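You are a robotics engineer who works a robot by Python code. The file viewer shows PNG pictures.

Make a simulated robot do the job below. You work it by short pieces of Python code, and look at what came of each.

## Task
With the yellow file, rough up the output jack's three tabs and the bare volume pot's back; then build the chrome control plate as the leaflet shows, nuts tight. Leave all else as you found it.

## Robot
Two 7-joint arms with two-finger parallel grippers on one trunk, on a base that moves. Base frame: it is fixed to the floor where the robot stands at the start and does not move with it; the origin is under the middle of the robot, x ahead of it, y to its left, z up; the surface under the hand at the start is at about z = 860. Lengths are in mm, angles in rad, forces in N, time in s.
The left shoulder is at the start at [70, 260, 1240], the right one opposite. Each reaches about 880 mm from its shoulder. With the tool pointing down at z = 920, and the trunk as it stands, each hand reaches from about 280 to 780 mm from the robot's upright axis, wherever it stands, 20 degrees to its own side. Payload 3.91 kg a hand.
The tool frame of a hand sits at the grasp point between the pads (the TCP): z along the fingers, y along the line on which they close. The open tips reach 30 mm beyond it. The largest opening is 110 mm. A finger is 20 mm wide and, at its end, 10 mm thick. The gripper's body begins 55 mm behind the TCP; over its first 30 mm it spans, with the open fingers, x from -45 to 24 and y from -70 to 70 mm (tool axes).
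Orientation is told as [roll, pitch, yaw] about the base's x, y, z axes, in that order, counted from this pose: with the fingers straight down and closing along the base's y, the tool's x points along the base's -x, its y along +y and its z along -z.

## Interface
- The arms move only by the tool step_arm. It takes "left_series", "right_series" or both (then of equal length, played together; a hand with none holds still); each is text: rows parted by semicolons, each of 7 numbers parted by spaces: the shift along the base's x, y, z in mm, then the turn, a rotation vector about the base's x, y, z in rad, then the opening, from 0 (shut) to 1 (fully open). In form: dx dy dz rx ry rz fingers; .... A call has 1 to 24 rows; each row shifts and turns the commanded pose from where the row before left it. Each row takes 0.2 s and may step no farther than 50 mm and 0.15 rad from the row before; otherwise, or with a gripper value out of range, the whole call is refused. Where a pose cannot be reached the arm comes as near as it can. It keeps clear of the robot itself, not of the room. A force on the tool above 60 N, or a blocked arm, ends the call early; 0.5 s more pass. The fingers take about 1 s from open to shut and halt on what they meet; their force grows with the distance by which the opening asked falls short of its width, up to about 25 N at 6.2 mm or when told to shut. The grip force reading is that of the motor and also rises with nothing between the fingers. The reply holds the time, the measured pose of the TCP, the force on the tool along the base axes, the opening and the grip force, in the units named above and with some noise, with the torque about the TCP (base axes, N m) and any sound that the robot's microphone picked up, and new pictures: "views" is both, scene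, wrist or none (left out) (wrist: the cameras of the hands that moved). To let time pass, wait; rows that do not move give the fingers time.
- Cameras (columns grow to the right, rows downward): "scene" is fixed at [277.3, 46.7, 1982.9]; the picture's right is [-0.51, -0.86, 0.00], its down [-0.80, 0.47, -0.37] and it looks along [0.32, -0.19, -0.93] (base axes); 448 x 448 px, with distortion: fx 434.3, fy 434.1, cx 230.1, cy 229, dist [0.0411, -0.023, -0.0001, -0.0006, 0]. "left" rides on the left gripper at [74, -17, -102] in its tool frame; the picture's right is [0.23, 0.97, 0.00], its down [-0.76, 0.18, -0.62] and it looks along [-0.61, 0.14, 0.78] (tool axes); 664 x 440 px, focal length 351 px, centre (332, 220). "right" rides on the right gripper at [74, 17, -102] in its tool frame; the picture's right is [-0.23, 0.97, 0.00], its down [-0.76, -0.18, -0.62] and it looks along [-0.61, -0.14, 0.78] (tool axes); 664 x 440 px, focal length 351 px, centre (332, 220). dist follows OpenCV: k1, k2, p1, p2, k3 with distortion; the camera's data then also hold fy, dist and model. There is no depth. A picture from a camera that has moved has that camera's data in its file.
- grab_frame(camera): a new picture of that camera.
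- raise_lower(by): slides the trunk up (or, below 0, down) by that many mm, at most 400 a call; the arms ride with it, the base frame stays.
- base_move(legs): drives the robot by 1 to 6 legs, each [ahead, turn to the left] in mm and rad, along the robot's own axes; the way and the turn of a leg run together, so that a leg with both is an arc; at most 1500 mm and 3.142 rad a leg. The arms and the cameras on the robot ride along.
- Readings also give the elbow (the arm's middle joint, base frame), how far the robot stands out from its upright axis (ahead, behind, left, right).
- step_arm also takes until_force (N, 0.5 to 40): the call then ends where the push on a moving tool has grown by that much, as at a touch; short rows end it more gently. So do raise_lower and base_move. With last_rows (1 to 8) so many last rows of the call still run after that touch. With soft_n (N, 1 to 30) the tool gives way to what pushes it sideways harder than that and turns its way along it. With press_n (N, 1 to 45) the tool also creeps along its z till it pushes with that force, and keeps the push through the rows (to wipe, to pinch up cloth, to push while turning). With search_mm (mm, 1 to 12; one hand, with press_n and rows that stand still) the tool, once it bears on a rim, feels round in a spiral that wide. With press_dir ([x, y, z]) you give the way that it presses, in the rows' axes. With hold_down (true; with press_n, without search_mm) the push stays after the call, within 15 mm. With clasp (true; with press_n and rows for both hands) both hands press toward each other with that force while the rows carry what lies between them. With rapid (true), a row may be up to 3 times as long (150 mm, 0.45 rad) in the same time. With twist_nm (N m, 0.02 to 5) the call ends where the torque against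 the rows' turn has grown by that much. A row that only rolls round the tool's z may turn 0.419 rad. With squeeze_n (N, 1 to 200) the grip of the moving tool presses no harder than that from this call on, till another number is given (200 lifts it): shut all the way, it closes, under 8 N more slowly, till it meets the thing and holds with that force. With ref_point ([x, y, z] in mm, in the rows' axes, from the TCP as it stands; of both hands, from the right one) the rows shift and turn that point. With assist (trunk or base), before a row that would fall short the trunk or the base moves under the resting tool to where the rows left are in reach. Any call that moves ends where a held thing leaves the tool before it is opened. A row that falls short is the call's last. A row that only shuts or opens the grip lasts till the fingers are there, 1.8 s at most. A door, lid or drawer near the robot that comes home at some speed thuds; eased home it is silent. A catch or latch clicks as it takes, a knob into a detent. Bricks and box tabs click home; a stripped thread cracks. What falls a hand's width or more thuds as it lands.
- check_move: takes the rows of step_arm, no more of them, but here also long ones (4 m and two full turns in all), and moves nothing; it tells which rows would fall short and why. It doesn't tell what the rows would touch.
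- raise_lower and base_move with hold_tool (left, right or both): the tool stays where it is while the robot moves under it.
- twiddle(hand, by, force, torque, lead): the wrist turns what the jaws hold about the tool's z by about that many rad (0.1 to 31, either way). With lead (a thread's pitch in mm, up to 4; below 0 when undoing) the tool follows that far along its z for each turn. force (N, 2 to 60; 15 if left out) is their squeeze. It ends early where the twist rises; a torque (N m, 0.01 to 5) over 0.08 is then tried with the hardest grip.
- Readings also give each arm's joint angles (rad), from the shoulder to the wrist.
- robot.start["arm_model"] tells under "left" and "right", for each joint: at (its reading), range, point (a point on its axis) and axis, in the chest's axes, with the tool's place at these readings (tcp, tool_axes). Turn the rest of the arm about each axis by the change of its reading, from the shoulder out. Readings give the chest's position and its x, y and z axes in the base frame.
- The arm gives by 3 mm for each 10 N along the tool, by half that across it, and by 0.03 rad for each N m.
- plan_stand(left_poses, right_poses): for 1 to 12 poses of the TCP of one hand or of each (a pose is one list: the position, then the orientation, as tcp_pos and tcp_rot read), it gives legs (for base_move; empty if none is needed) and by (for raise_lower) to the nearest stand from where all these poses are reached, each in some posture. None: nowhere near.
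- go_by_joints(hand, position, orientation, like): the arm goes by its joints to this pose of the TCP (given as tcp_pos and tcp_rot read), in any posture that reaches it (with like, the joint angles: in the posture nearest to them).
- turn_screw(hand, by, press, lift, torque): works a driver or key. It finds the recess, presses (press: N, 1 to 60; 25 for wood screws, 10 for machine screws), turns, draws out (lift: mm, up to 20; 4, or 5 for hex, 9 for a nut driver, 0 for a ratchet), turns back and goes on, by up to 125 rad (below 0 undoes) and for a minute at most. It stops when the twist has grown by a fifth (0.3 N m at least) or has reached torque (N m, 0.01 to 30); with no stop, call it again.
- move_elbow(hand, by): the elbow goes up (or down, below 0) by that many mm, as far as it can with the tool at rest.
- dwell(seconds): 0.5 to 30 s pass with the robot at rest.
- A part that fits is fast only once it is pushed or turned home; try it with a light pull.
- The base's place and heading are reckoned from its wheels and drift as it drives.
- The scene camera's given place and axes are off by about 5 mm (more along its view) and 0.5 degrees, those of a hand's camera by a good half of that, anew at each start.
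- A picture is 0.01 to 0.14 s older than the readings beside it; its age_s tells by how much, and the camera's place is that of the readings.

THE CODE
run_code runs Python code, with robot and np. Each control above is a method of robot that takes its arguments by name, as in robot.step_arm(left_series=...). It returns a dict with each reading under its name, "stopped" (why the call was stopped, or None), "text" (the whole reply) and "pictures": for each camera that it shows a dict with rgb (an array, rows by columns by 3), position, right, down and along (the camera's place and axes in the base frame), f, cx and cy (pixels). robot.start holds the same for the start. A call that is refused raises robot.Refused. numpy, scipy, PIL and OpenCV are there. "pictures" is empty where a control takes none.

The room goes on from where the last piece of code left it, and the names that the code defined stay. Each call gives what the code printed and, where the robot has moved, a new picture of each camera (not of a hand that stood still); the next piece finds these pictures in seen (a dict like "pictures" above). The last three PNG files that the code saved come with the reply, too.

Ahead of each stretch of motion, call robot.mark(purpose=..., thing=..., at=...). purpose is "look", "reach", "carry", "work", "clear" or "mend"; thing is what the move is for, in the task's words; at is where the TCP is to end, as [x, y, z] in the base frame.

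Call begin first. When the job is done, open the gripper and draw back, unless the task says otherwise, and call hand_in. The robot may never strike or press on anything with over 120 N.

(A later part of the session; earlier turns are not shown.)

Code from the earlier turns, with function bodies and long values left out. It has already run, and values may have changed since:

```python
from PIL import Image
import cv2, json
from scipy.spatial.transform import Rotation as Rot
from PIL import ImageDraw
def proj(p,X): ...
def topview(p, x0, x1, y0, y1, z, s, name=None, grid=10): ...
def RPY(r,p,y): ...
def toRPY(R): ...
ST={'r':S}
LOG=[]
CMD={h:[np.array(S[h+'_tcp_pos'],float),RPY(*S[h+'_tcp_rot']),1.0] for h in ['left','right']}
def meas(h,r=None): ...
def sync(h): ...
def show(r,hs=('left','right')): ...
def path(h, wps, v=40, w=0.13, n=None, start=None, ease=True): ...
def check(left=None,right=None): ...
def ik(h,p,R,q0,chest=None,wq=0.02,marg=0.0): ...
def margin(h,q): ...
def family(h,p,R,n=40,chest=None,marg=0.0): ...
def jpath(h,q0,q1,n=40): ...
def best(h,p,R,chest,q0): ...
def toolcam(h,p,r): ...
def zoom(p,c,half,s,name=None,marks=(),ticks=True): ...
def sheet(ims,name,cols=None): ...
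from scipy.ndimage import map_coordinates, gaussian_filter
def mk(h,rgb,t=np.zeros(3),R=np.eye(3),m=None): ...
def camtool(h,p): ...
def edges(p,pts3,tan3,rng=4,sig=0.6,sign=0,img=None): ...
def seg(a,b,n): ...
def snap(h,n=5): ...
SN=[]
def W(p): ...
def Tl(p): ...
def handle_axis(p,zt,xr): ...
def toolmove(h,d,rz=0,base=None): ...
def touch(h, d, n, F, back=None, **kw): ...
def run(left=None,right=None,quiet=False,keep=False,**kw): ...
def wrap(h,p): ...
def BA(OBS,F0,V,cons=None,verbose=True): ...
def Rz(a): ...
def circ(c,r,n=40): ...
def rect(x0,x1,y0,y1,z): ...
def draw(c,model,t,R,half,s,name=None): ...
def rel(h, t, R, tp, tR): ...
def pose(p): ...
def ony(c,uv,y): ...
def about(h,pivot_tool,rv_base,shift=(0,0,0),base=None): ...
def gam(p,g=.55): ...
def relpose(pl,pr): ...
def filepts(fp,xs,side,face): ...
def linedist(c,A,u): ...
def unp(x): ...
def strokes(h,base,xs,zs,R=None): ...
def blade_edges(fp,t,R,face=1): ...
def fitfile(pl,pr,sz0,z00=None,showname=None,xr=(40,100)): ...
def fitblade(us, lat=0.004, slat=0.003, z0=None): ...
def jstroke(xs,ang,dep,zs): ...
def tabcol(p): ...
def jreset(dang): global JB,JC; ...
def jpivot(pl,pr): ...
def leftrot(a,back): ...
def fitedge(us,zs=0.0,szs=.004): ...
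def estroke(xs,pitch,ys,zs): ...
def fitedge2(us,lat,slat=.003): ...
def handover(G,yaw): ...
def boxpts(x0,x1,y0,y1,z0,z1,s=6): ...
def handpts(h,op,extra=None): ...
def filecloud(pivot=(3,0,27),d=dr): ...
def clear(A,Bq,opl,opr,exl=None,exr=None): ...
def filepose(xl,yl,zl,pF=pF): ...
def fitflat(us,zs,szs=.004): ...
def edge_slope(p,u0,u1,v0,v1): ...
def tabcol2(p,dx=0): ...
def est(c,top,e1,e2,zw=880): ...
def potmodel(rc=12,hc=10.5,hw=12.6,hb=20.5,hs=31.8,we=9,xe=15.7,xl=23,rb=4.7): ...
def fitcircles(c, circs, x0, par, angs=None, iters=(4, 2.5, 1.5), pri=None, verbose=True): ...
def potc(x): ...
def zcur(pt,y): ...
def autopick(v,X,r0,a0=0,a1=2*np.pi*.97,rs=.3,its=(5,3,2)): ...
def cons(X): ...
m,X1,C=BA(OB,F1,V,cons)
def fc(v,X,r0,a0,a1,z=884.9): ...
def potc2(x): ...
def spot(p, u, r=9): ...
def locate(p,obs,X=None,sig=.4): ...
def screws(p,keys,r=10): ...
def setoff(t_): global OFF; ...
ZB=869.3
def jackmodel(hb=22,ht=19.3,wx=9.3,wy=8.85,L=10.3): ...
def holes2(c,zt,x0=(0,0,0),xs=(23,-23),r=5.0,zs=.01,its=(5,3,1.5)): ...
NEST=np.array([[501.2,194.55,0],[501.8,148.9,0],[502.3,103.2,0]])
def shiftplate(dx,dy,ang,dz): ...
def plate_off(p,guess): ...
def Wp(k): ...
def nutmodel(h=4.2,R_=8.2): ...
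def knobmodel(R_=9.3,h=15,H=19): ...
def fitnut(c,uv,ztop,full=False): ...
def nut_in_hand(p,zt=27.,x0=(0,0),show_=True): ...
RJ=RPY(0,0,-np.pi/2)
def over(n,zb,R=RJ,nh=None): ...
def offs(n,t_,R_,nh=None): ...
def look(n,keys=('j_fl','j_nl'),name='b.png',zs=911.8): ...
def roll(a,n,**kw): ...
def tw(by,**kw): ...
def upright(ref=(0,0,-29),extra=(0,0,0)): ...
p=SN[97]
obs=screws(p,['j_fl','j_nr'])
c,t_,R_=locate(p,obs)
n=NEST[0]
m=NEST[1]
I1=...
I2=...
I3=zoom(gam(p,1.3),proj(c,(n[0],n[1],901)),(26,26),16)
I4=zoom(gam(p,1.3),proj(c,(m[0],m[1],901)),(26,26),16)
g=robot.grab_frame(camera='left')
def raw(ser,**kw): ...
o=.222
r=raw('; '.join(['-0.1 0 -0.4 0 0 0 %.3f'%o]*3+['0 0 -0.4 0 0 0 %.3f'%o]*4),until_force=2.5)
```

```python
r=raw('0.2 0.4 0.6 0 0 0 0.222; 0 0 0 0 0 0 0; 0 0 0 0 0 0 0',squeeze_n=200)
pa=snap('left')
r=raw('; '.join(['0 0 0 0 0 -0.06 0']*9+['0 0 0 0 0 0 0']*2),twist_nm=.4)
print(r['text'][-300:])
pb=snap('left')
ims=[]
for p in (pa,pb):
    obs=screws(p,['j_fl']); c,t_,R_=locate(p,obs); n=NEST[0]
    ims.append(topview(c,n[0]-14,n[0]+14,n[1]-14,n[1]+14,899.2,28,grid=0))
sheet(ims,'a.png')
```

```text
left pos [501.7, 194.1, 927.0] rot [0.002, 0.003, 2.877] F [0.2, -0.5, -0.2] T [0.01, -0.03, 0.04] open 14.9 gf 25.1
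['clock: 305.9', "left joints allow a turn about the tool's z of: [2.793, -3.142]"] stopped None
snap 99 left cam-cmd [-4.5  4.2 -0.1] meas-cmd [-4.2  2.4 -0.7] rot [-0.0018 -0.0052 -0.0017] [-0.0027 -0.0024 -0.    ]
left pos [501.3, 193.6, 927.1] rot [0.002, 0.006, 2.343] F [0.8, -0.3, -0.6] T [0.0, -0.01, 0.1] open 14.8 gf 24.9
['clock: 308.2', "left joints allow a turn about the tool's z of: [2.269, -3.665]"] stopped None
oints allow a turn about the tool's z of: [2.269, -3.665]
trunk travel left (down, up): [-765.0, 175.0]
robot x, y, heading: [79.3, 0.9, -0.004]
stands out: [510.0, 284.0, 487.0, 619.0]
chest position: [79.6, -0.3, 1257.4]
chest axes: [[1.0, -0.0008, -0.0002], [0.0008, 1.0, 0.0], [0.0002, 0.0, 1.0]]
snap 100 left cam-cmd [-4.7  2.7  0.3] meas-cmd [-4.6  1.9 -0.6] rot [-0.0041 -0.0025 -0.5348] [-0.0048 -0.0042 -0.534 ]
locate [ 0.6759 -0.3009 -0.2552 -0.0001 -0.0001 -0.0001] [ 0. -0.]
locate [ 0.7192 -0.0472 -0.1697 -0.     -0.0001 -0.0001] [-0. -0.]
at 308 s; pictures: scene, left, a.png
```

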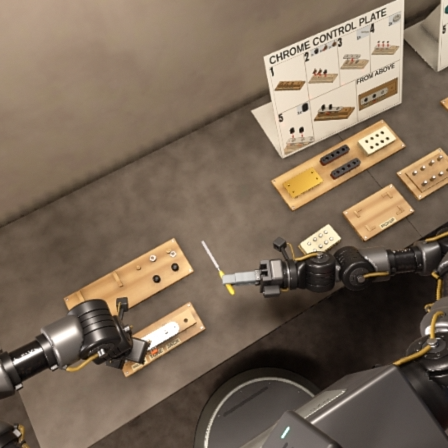

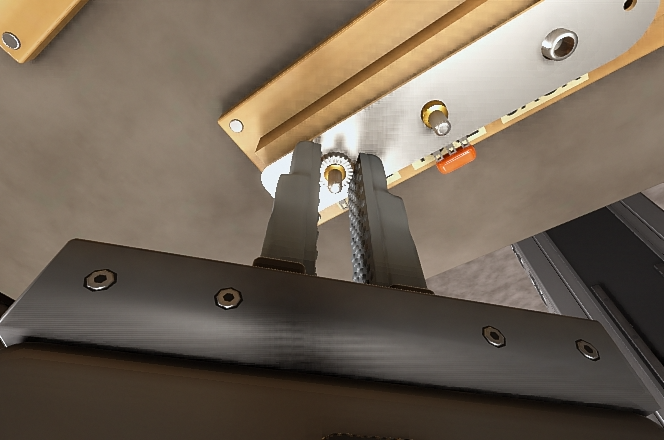

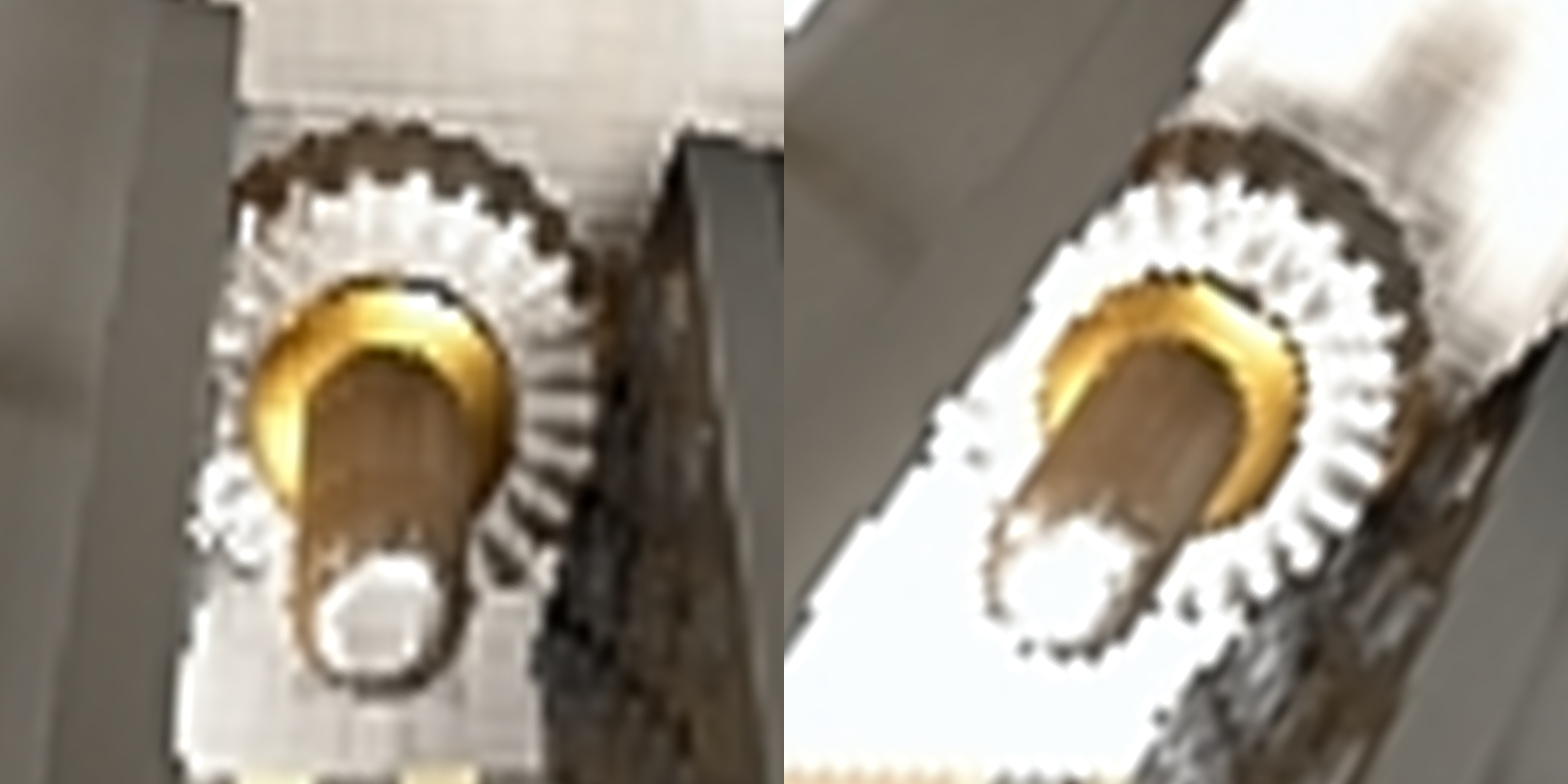

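```python
r=raw('; '.join(['0 0 0 0 0 -0.0437 0']*3+['0 0 0 0 0 0 0']),twist_nm=.4)
T=[r['left_ft_torque'][2]]
for i in range(2):
    r=robot.dwell(seconds=.5); T.append(r['left_ft_torque'][2]); ST['r']=r
print(T, r['left_tcp_rot'])
pc=snap('left')
sheet([zoom(gam(p,1.6),(335,168),(24,24),14) for p in (pa,pb,pc)],'a.png')
def knurl(p,zt=27.8):
    ct=Tl(p); x,_=fitcircles(ct,lambda x:[((x[0],x[1],zt-1),4.7,0,6.2)],[0,0],[2,2],iters=(2.5,1.5),verbose=False)
    a=np.linspace(-1.,.7,200); out=0
    for rr in (7.0,7.3,7.6):
        uv=proj(ct,np.c_[x[0]+rr*np.cos(a),x[1]+rr*np.sin(a),0*a+zt]); out=out+map_coordinates(p['rgb'].astype(float).mean(2),[uv[:,1],uv[:,0]],order=1)
    out=out-gaussian_filter(out,25); z=(out*np.hanning(200)*np.exp(-24j*a)).sum(); return x.round(2),round(abs(z)/300,1),round(np.angle(z)/24,3)
for p in (pa,pb,pc): print(knurl(p))
```

```text
left pos [502.1, 194.8, 925.7] rot [0.002, 0.007, 2.211] F [0.7, 0.6, 3.3] T [-0.03, 0.03, 0.19] open 14.9 gf 25.3
['clock: 309.1', "left joints allow a turn about the tool's z of: [2.094, -3.84]"] stopped None
[0.19, 0.05, 0.09] [0.002, 0.005, 2.209]
snap 101 left cam-cmd [-4.2  5.2 -0.5] meas-cmd [-3.9  3.1 -2.2] rot [-0.0045 -0.0044 -0.6676] [-0.0046 -0.0031 -0.668 ]
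(array([-1.06,  0.29]), np.float64(22.1), np.float64(-0.13))
(array([-0.89,  0.2 ]), np.float64(5.0), np.float64(0.057))
(array([-0.42,  0.26]), np.float64(9.5), np.float64(-0.091))
at 310 s; pictures: scene, left
```

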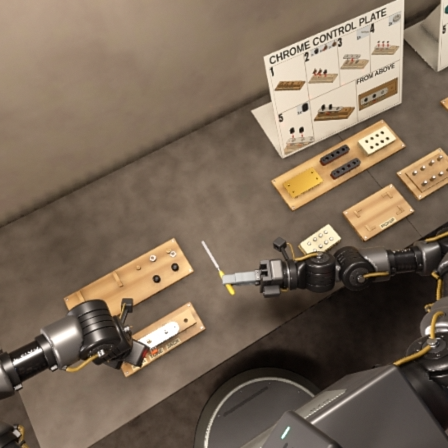

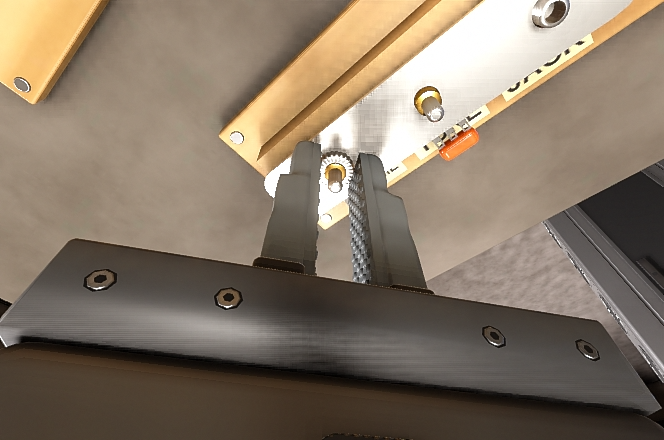

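```python
sheet([zoom(gam(p,1.6),(335,168),(24,24),11) for p in (pa,pb,pc)],'k1.png')
ims=[]
for p in (pa,pb,pc):
    ct=Tl(p); x,_=fitcircles(ct,lambda x:[((x[0],x[1],26.5),4.7,-2.,2.)],[0,0],[2,2],iters=(2.5,1.5),verbose=False)
    yaw=toRPY(p['meas'][1])[2]; R=p['meas'][1]
    A=np.linspace(-np.pi,np.pi,1440); rr=np.linspace(9.5,4,110)
    w=np.stack([np.cos(A),np.sin(A),0*A],1)@R
    P=(rr[:,None,None]*w[None]+[x[0],x[1],27.2]).reshape(-1,3); uv=proj(ct,P).reshape(110,1440,2).astype(np.float32)
    I=Image.fromarray(cv2.remap(gam(p,1.6)['rgb'],uv[...,0],uv[...,1],cv2.INTER_CUBIC)); d=ImageDraw.Draw(I)
    for j in range(24): d.line([(j*60,0),(j*60,14)],fill=(255,0,0)); d.line([(j*60,96),(j*60,110)],fill=(255,0,0))
    ims.append(I)
sheet(ims,'k2.png',1)
```

```text
at 310 s; pictures: k1.png, k2.png
```

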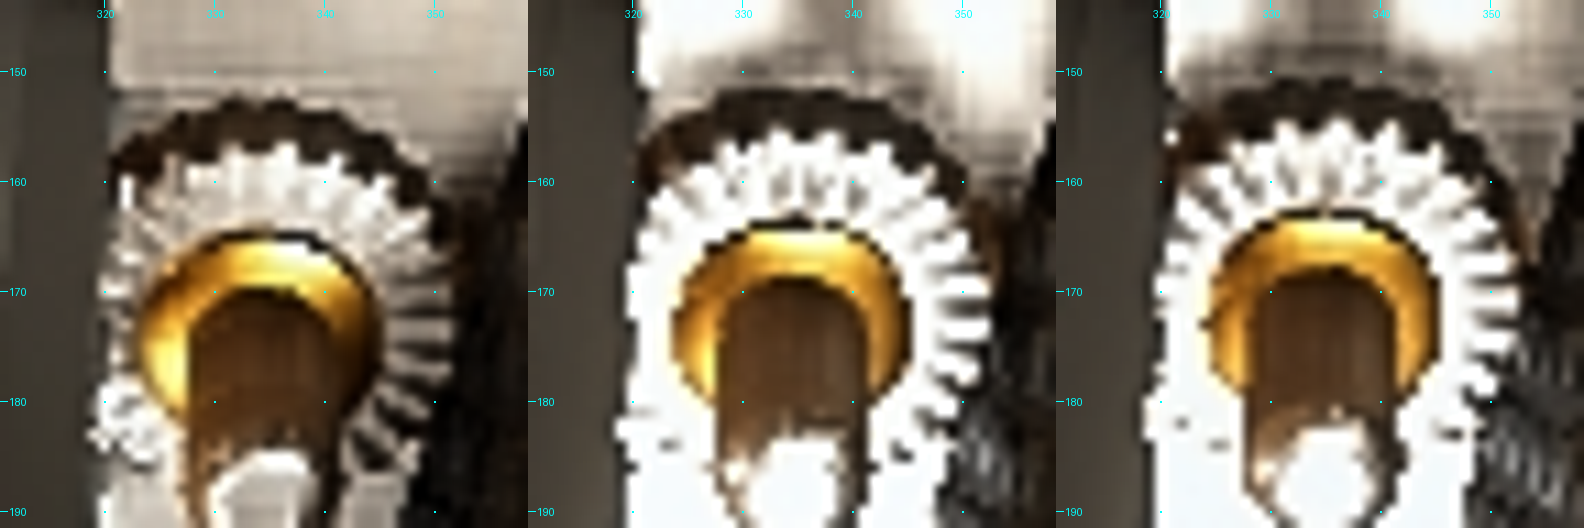

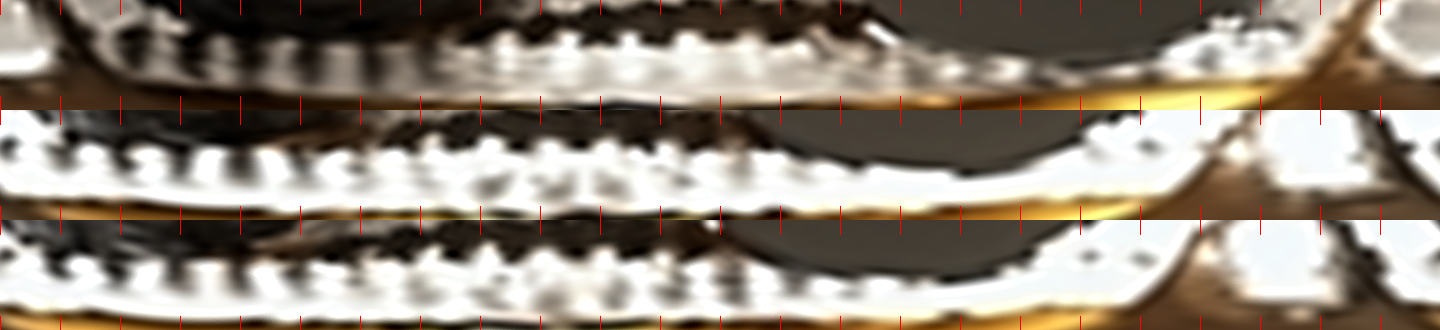

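```python
for k,pg in ((82,(690.7,90.1)),(87,(689.7,91.1)),(71,(690.7,90.1)),(88,(690.7,90.1))):
    c=Wp(k); X=np.array([*pg,876.5]); v=c['position']-X; a=np.arctan2(v[1],v[0])
    f=lambda x:[((x[0],x[1],ZB+x[2]),x[3],a-1.3,a+1.3),((x[0],x[1],ZB),x[3],a-1.2,a+1.2),((x[0],x[1],ZB+x[2]),x[3],a+2.2,a+2*np.pi-2.2),((x[0],x[1],ZB+x[4]),x[5],a-1.2,a+1.2)]
    print(k,end=' '); x,E=fitcircles(c,f,[X[0],X[1],7.5,6.7,10.5,3.3],[3,3,2,1,2,1],iters=(3,2,1.5))
    ims.append(zoom(c,proj(c,X),(25,25),8,marks=[proj(c,circ((x[0],x[1],ZB+x[2]),x[3])),proj(c,circ((x[0],x[1],ZB),x[3])),proj(c,circ((x[0],x[1],ZB+x[4]),x[5]))]))
sheet(ims[-4:],'k3.png',4)
```

```text
82 [689.91  90.87   7.59   6.62   9.72   2.88] [0.18 0.14 0.15 0.1  0.44 0.41] rms 0.31
87 [690.35  90.33   8.14   6.52   9.22   2.79] [0.07 0.07 0.26 0.05 0.76 0.19] rms 0.23
71 [690.24  90.22   7.78   6.66   9.82   2.93] [0.16 0.09 0.12 0.08 0.31 0.28] rms 0.37
88 [690.17  90.09   7.67   6.77   9.68   2.87] [0.18 0.16 0.15 0.12 0.39 0.39] rms 0.33
at 310 s; pictures: k3.png
```

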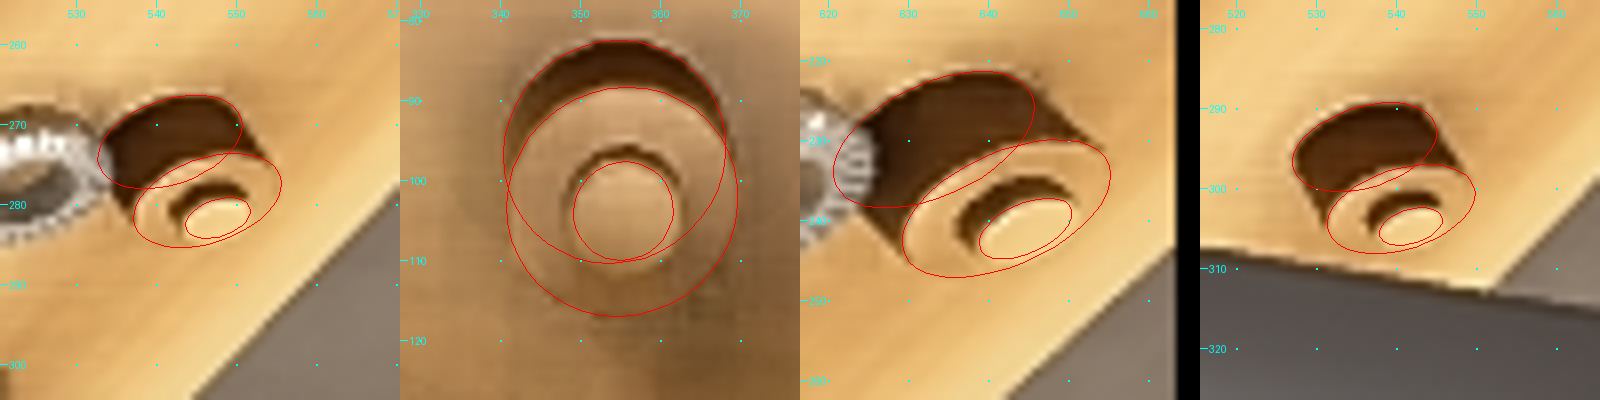

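```python
def resync(off,o=None):
    pm,Rm=meas('left'); CMD['left'][0]=pm-np.array(off); CMD['left'][1]=RPY(0,0,toRPY(Rm)[2]); CMD['left'][2]=ST['r']['left_opening']/110 if o is None else o
resync((-4.6,2.6,0),0)
p0=CMD['left'][0].copy(); R0_=CMD['left'][1].copy()
robot.mark(purpose='clear',thing='first nut',at=(p0+[-4.6,2.6,28]).tolist())
r=run(left=[(p0+[0,0,.3],R0_,.24),(p0+[0,0,1],R0_,.24)]+path('left',[(p0+[0,0,26],R0_,.24)],v=12,start=(p0+[0,0,1],R0_,.24)),quiet=True)
pB=np.array([690.8,45.8,908.4]); RB=RPY(0,0,-2.75)
robot.mark(purpose='reach',thing='second nut',at=pB.tolist())
OFFB=np.array([-4.,2.,0.])
pts=path('left',[((600,125,962),RPY(0,0,-3.35),.24),(pB+[-3,2,26]-OFFB,RB,.24),(pB+[0,0,10]-OFFB,RB,.24)],v=36)
check(left=pts)
r=run(left=pts+[pts[-1]]); print(r['left_joint angles'])
p=snap('left'); k=len(SN)-1; c=Wp(k); t_,R_=pose(p); print(t_)
xb=fitnut(c,proj(c,(pB[0],pB[1],881.3)),881.3); print('nut in tool',R_.T@(np.array([xb[0],xb[1],881.3])-t_))
draw(gam(c),nutmodel(4,7.9),np.array([xb[0],xb[1],881.3]),np.eye(3),(60,45),8,'n1.png')
```

```text
every row is in reach
left pos [688.7, 46.0, 920.8] rot [0.004, 0.001, -2.751] F [0.3, 0.2, -0.2] T [0.01, 0.0, 0.02] open 26.6 gf 0.1
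['clock: 315.3', "left joints allow a turn about the tool's z of: [3.316, -3.142]"] stopped None
[1.616, -0.052, -1.983, 1.012, -1.234, 0.251, -0.082]
snap 102 left cam-cmd [-5.5  4.4  2.7] meas-cmd [-6.1  2.2  2.4] rot [-0.0011 -0.0036 -0.0038] [-0.0033 -0.0024 -0.001 ]
[688.99638147  47.08154096 920.96296273]
[691.01  46.57   8.02   4.6 ] [0.05 0.05 0.05 0.04] rms 0.33
nut in tool [ 1.5956663   1.11000346 39.66992739]
at 315 s; pictures: scene, left, n1.png
```

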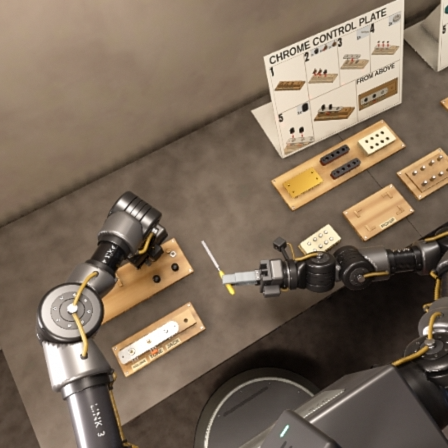

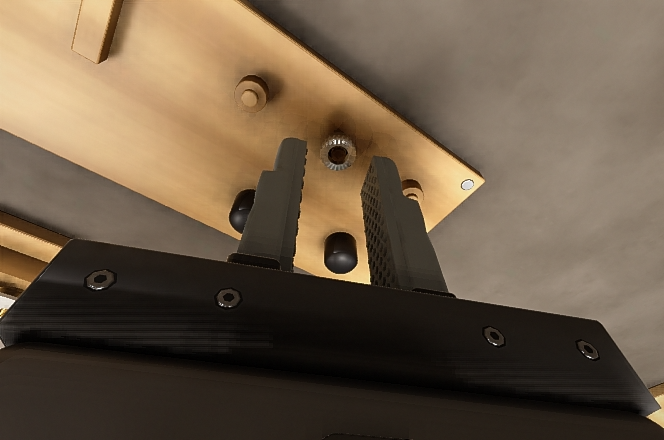

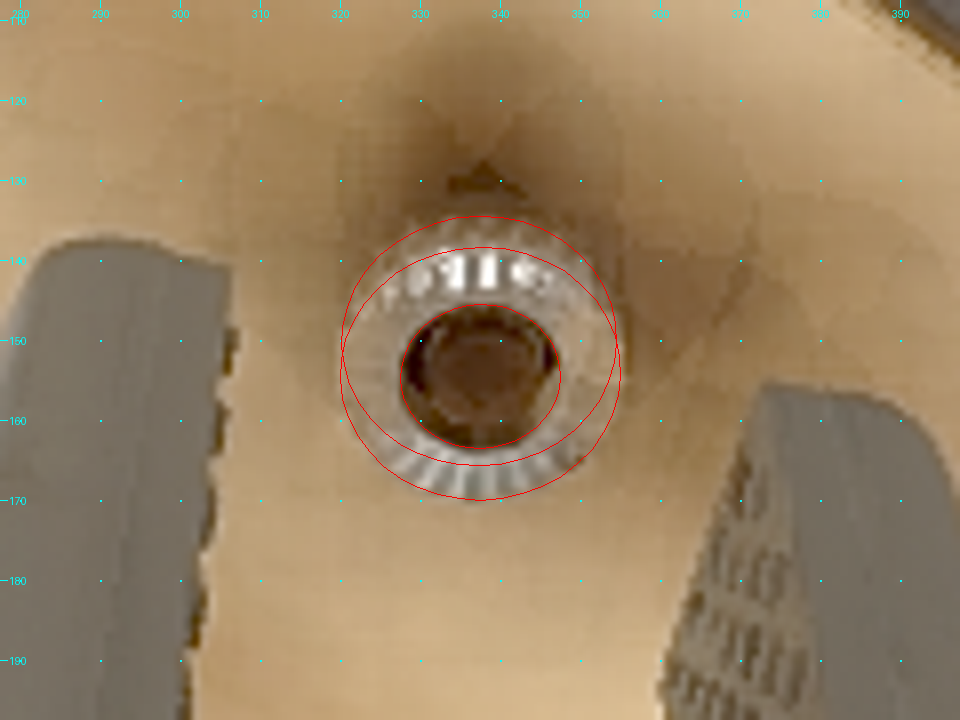

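```python
p0=CMD['left'][0].copy()
pts=path('left',[(p0+[1.6,-.3,-5],RB,.23),(p0+[1.6,-.3,-12.0],RB,.22)],v=5)
r=run(left=pts+[pts[-1]],until_force=4,keep=(0,0,1))
p=snap('left'); k=len(SN)-1; c=Wp(k); t_,R_=pose(p); print(t_)
xb=fitnut(c,proj(c,(xb[0],xb[1],881.3)),881.3); print('nut in tool',R_.T@(np.array([xb[0],xb[1],881.3])-t_))
x,I=nut_in_hand(p); I.save('n2.png')
```

```text
left pos [690.2, 46.2, 908.5] rot [0.001, 0.002, -2.754] F [0.2, -0.9, 0.1] T [0.0, -0.01, 0.03] open 24.5 gf 0.0
['clock: 316.5', "left joints allow a turn about the tool's z of: [3.316, -3.142]"] stopped None
snap 103 left cam-cmd [-5.2  2.6  1.9] meas-cmd [-6.2  2.7  2.1] rot [-0.0019 -0.0046 -0.0036] [-0.0002 -0.0022 -0.004 ]
[690.70367264  46.13667305 908.39766649]
[691.49  46.08   7.94   4.56] [0.05 0.05 0.06 0.04] rms 0.39
nut in tool [ 0.62966617  0.29105559 27.10025467]
[0.58 0.3  4.57 0.73 7.7 ] [0.05 0.05 0.04 0.17 0.09] rms 0.18
at 317 s; pictures: scene, left, n2.png
```

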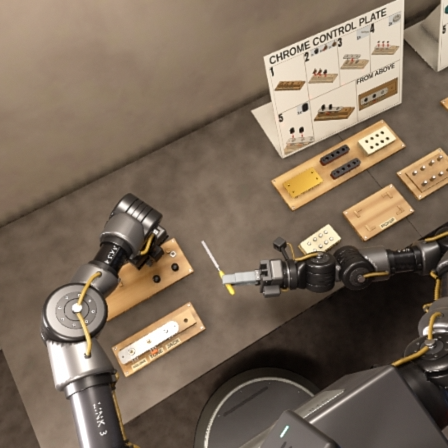

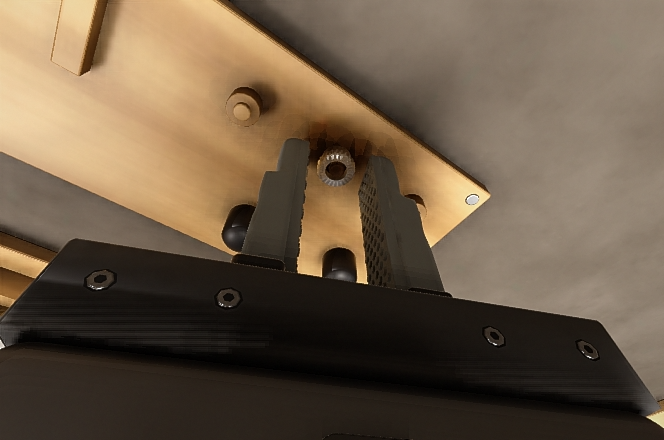

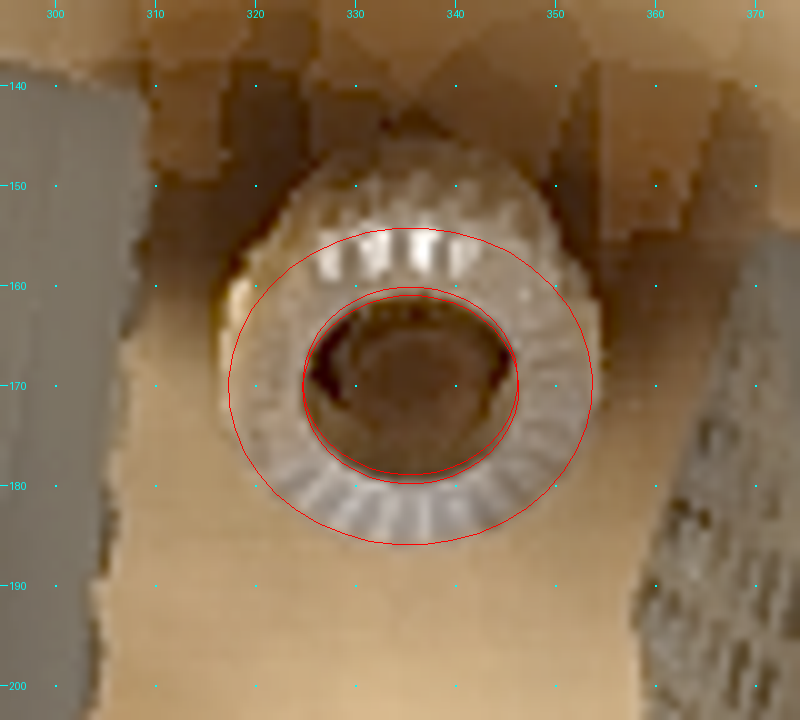

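```python
p0=CMD['left'][0].copy()
r=run(left=[(p0,RB,0.0),(p0,RB,0.0)],squeeze_n=200)
assert 13<r['left_opening']<17
OFFJ=np.array([-6.,2.3,2.5]); NH=np.array([.5,.2,31.])
tg=over(NEST[1],915.5)
robot.mark(purpose='carry',thing='second nut',at=over(NEST[1],899.2).tolist())
r=run(left=path('left',[(p0+[0,0,12],RB,0)],v=8),quiet=True)
p=snap('left',3); x,I=nut_in_hand(p); NH=np.array([x[0],x[1],31.])
pts=path('left',[(p0+[-15,6,36],RPY(0,0,-2.62),0),((600,100,956),RPY(0,0,-2.1),0),(tg+[3,0,11]-OFFJ,RJ,0),(tg-OFFJ,RJ,0)],v=35)
r=run(left=pts+[pts[-1]])
def look(n,keys=('j_fl','j_nl'),name='b.png',zs=911.4,rs=3):
    p=snap('left'); c=Wp(len(SN)-1); keys=[k for k in keys if 10<proj(c,X1[k])[1]<225 and 10<proj(c,X1[k])[0]<654]
    if keys: obs=screws(p,keys); c,t_,R_=locate(p,obs)
    else: t_,R_=pose(p)
    d,b=offs(n,t_,R_); print(keys,'to go',d.round(2),'nut bottom',b.round(2))
    I=zoom(p,(335,160),(38,38),11,marks=[proj(c,circ((n[0],n[1],zs),rs)),proj(c,circ((n[0],n[1],895.2),4.7)),proj(c,circ((n[0],n[1],900.8),4.7)),proj(Tl(p),circ((NH[0],NH[1],27),4.64))])
    I2=zoom(snap('right',3),(475,130),(38,38),11)
    sheet([I,I2],name); return d,b,t_,R_
d,b,t_,R_=look(NEST[1],name='n3.png')
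```

```text
left pos [690.2, 46.0, 908.1] rot [0.001, 0.002, -2.754] F [0.5, 1.0, 0.8] T [-0.04, 0.0, -0.02] open 14.9 gf 24.7
['clock: 317.5', "left joints allow a turn about the tool's z of: [3.316, -3.142]"] stopped None
snap 104 left cam-cmd [-6.1  1.8  0.8] meas-cmd [-5.3  1.8  0.1] rot [-0.0023 -0.0045 -0.0037] [-0.0011 -0.0026 -0.004 ]
[0.43 0.26 4.68 4.37 7.71] [0.06 0.06 0.05 0.2  0.1 ] rms 0.24
left pos [501.1, 149.6, 945.9] rot [-0.002, 0.0, -1.57] F [0.0, -0.4, -0.6] T [0.0, 0.01, 0.03] open 14.9 gf 24.8
['clock: 321.0', "left joints allow a turn about the tool's z of: [4.712, -1.222]"] stopped None
snap 105 left cam-cmd [-6.3  2.4  2.6] meas-cmd [-6.5  3.5  1.9] rot [-0.0004  0.0016  0.0013] [-0.      0.002   0.0008]
[] to go [ 0.38 -0.56  0.  ] nut bottom [501.42 149.46 915.25]
snap 106 right cam-cmd [-3.3 -1.7 -0.9] meas-cmd [-1.7 -0.9  0. ] rot [0.0018 0.005  0.0032] [-0.0008  0.0026  0.0024]
at 321 s; pictures: scene, left, n3.png
```

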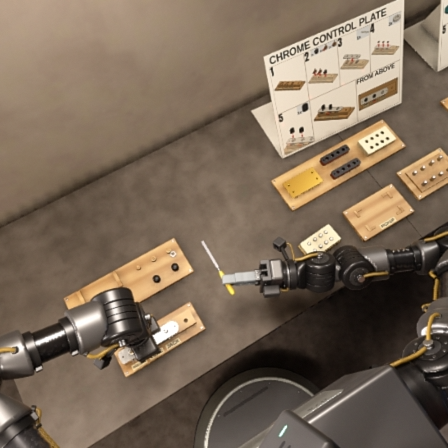

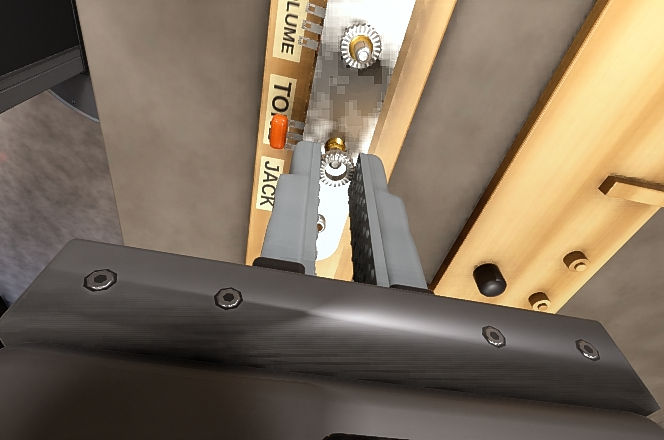

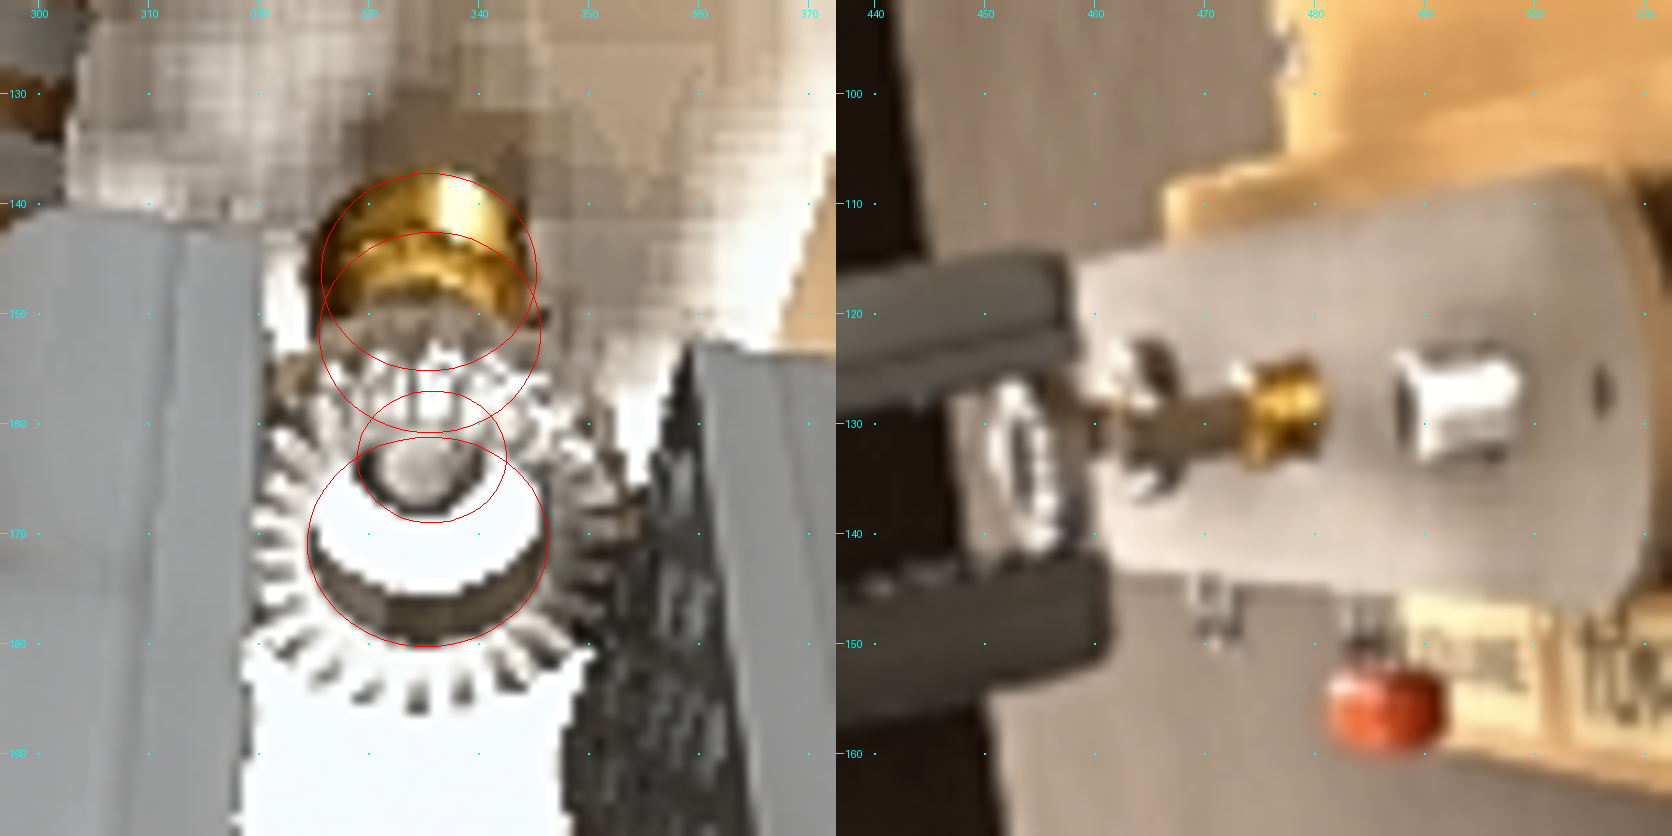

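```python
p0=CMD['left'][0].copy(); dd=np.array([-.1,-.7,0])
pts=path('left',[(p0+dd+[0,0,-3],RJ,0),(p0+dd+[0,0,902.8-b[2]],RJ,0)],v=3.5)
r=run(left=pts,until_force=2.5,keep=(0,0,1))
d,b,t_,R_=look(NEST[1],name='n4.png')
```

```text
left pos [503.1, 148.7, 933.1] rot [-0.002, -0.002, -1.572] F [0.1, 0.0, -0.1] T [-0.02, 0.0, 0.02] open 14.9 gf 25.0
['clock: 322.5', "left joints allow a turn about the tool's z of: [4.712, -1.222]"] stopped None
snap 107 left cam-cmd [-4.2  3.7  3. ] meas-cmd [-4.4  3.3  1.5] rot [-0.0002 -0.     -0.0001] [-0.002   0.002  -0.0012]
[] to go [-1.63 -0.38  0.  ] nut bottom [503.43 149.28 902.81]
snap 108 right cam-cmd [-3.3 -1.6 -0.9] meas-cmd [-1.7 -0.8  0. ] rot [0.0014 0.005  0.0031] [-0.0008  0.0026  0.0024]
at 323 s; pictures: scene, left, n4.png
```

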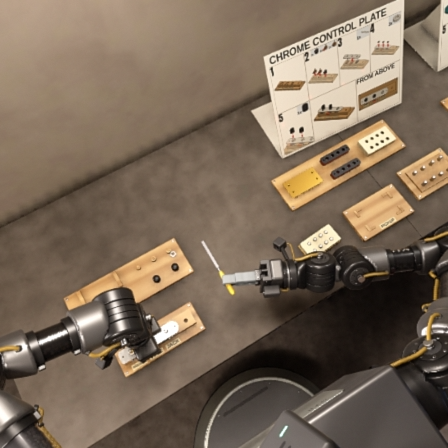

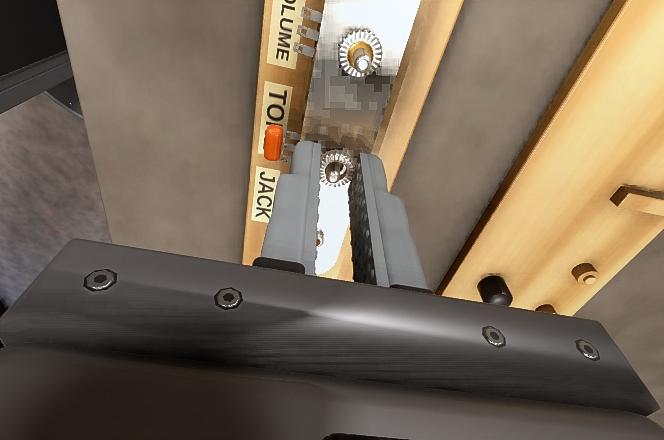

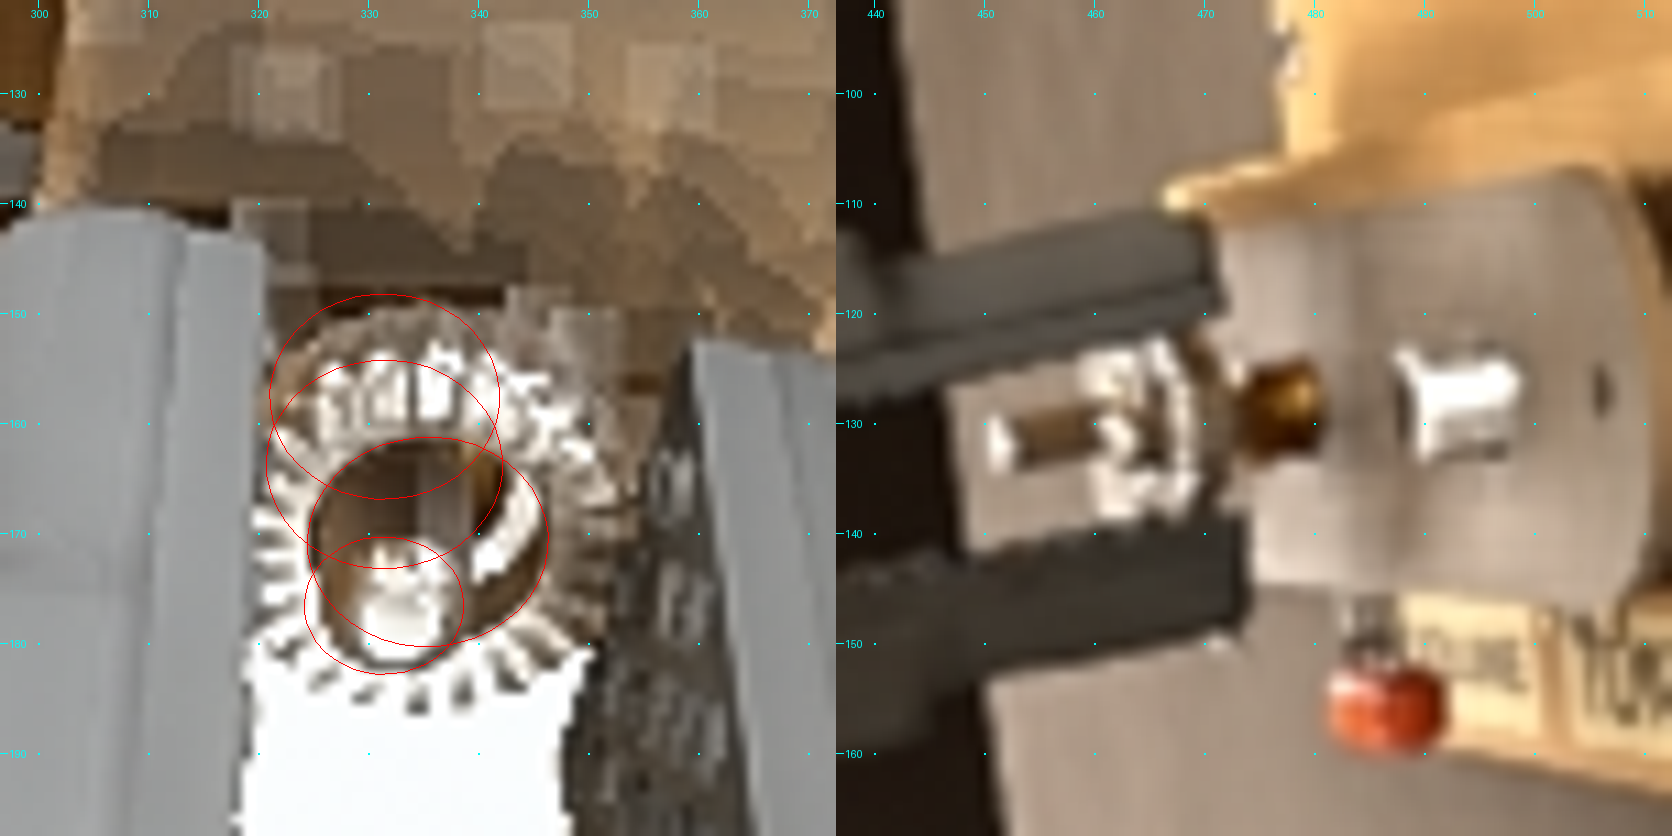

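```python
p0=CMD['left'][0].copy(); dd=np.array([-1.4,-.3,0])
pts=[(p0+dd*min(1,(i+1)/2)+[0,0,-.5*i],RJ,0) for i in range(13)]
r=run(left=pts,until_force=3,keep=(0,0,1))
d,b,t_,R_=look(NEST[1],name='n5.png')
```

```text
left pos [500.7, 147.9, 928.7] rot [-0.002, 0.0, -1.572] F [-0.2, 0.6, 1.2] T [0.02, 0.0, -0.03] open 14.9 gf 25.0
['clock: 325.3', "left joints allow a turn about the tool's z of: [4.712, -1.222]", "stopped in row 11 (left hand): the force on the tool changed by as much as was asked; the commanded pose now lies on the row's line, as far along as the tool got"] stopped stopped in row 11 (left hand): the force on the tool changed by as much as was asked; the commanded pose now lies on the row's line, as far along as the tool got
snap 109 left cam-cmd [-5.2  2.5  1. ] meas-cmd [-5.4  2.8  0. ] rot [-0.0001  0.0002 -0.0005] [ 0.      0.002  -0.0012]
[] to go [0.75 0.74 0.  ] nut bottom [501.05 148.16 898.2 ]
snap 110 right cam-cmd [-3.3 -1.6 -0.9] meas-cmd [-1.7 -0.7  0. ] rot [0.0014 0.005  0.0031] [-0.0008  0.0026  0.0024]
at 325 s; pictures: scene, left, n5.png
```

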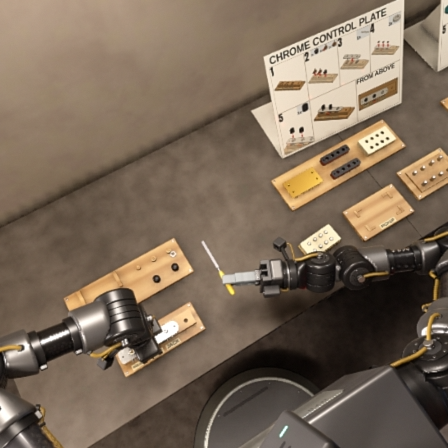

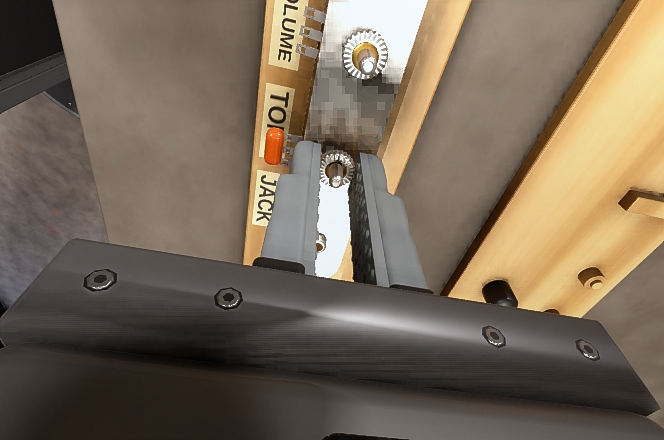

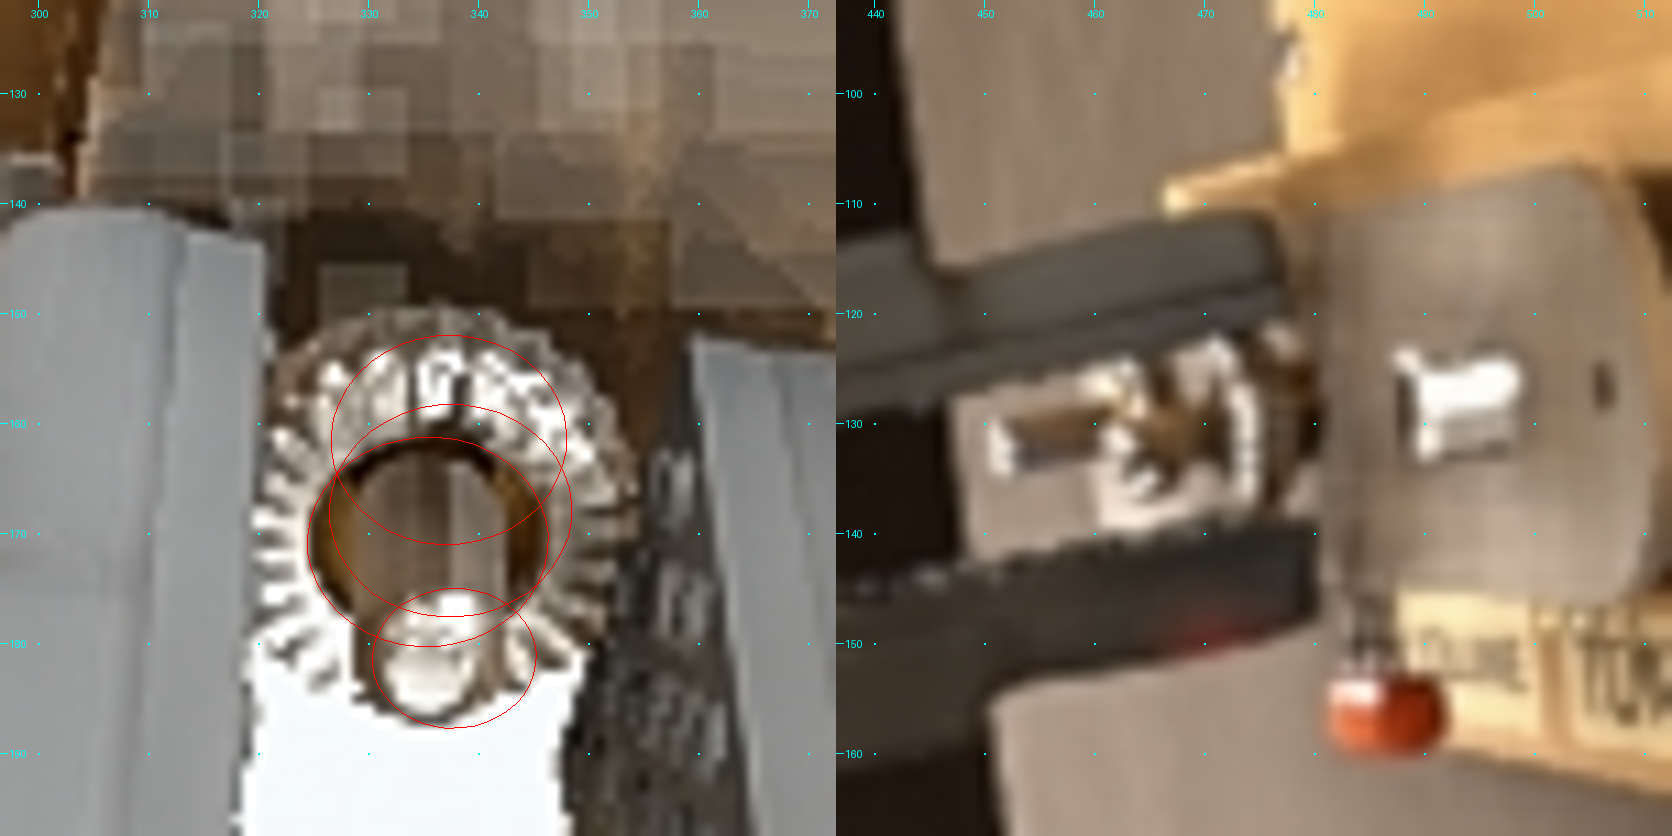

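```python
robot.mark(purpose='work',thing='second nut',at=over(NEST[1],895.2).tolist())
r=raw('0.4 0.3 0 0 0 0 0')
r=roll(3.4,12,press_n=3,twist_nm=.12)
p=snap('left',3); I1=zoom(gam(p,.8),(335,165),(30,30),12)
if not r['stopped']:
    r=tw(15,lead=.75,force=15,torque=.25)
p=snap('left')
sheet([I1,zoom(gam(p,.8),(335,165),(30,30),12),zoom(snap('right',3),(475,130),(30,30),12)],'n6.png')
```

```text
left pos [500.7, 147.8, 928.7] rot [-0.002, 0.0, -1.572] F [0.5, 0.4, 1.2] T [0.01, -0.01, -0.01] open 14.9 gf 25.1
['clock: 325.5', "left joints allow a turn about the tool's z of: [4.712, -1.222]"] stopped None
left pos [500.7, 148.9, 928.3] rot [0.0, -0.001, 1.308] F [2.5, 2.5, 0.1] T [0.08, -0.06, 0.05] open 14.9 gf 24.9
['clock: 328.4', "left joints allow a turn about the tool's z of: [1.222, -4.712]"] stopped None
snap 111 left cam-cmd [-3.7  4.6  1.7] meas-cmd [-5.4  3.8  0. ] rot [-0.001  -0.0005 -0.0027] [ 0.001  -0.0003 -0.0044]
left pos [501.3, 148.0, 928.4] rot [0.004, -0.005, 2.012] F [0.2, 0.1, -0.1] T [0.01, 0.0, 0.0] open 24.9 gf 0.0
['clock: 381.2', 'fingers rolled: 14.992', 'strokes: 6'] stopped None
[1.534, 0.4, -1.702, 2.1, -1.464, -0.098, -1.004]
snap 112 left cam-cmd [-4.2  4.   0.5] meas-cmd [-4.8  2.9  0. ] rot [0.0027 0.0046 0.0009] [0.0028 0.0058 0.    ]
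snap 113 right cam-cmd [-3.3 -1.6 -0.9] meas-cmd [-1.7 -0.8  0. ] rot [0.0014 0.0049 0.003 ] [-0.0008  0.0026  0.0024]
at 381 s; pictures: scene, left
```

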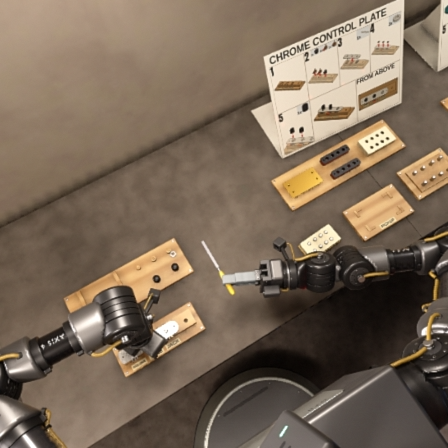

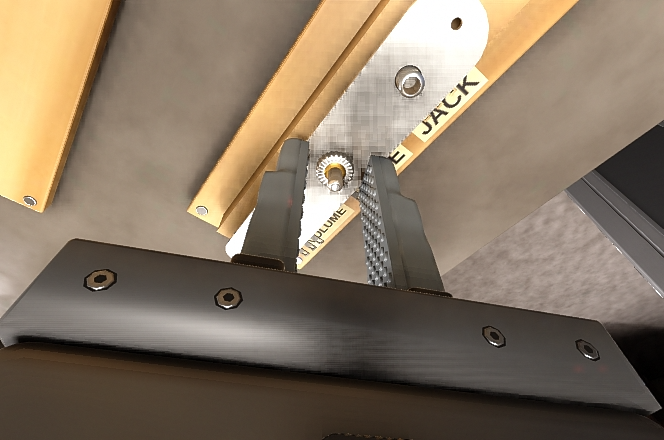

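View n6.png

```text
The path n6.png is not an absolute path, it should start with `/`. Maybe you meant /n6.png?
```

```python
import os; print(os.getcwd())
sheet([zoom(gam(SN[111],.8),(335,165),(26,26),10),zoom(gam(SN[112],1.1),(335,165),(26,26),10),zoom(SN[113],(475,130),(26,26),10)],'n7.png')
```

```text
/workdir/runs/start0
at 381 s; pictures: n7.png
```

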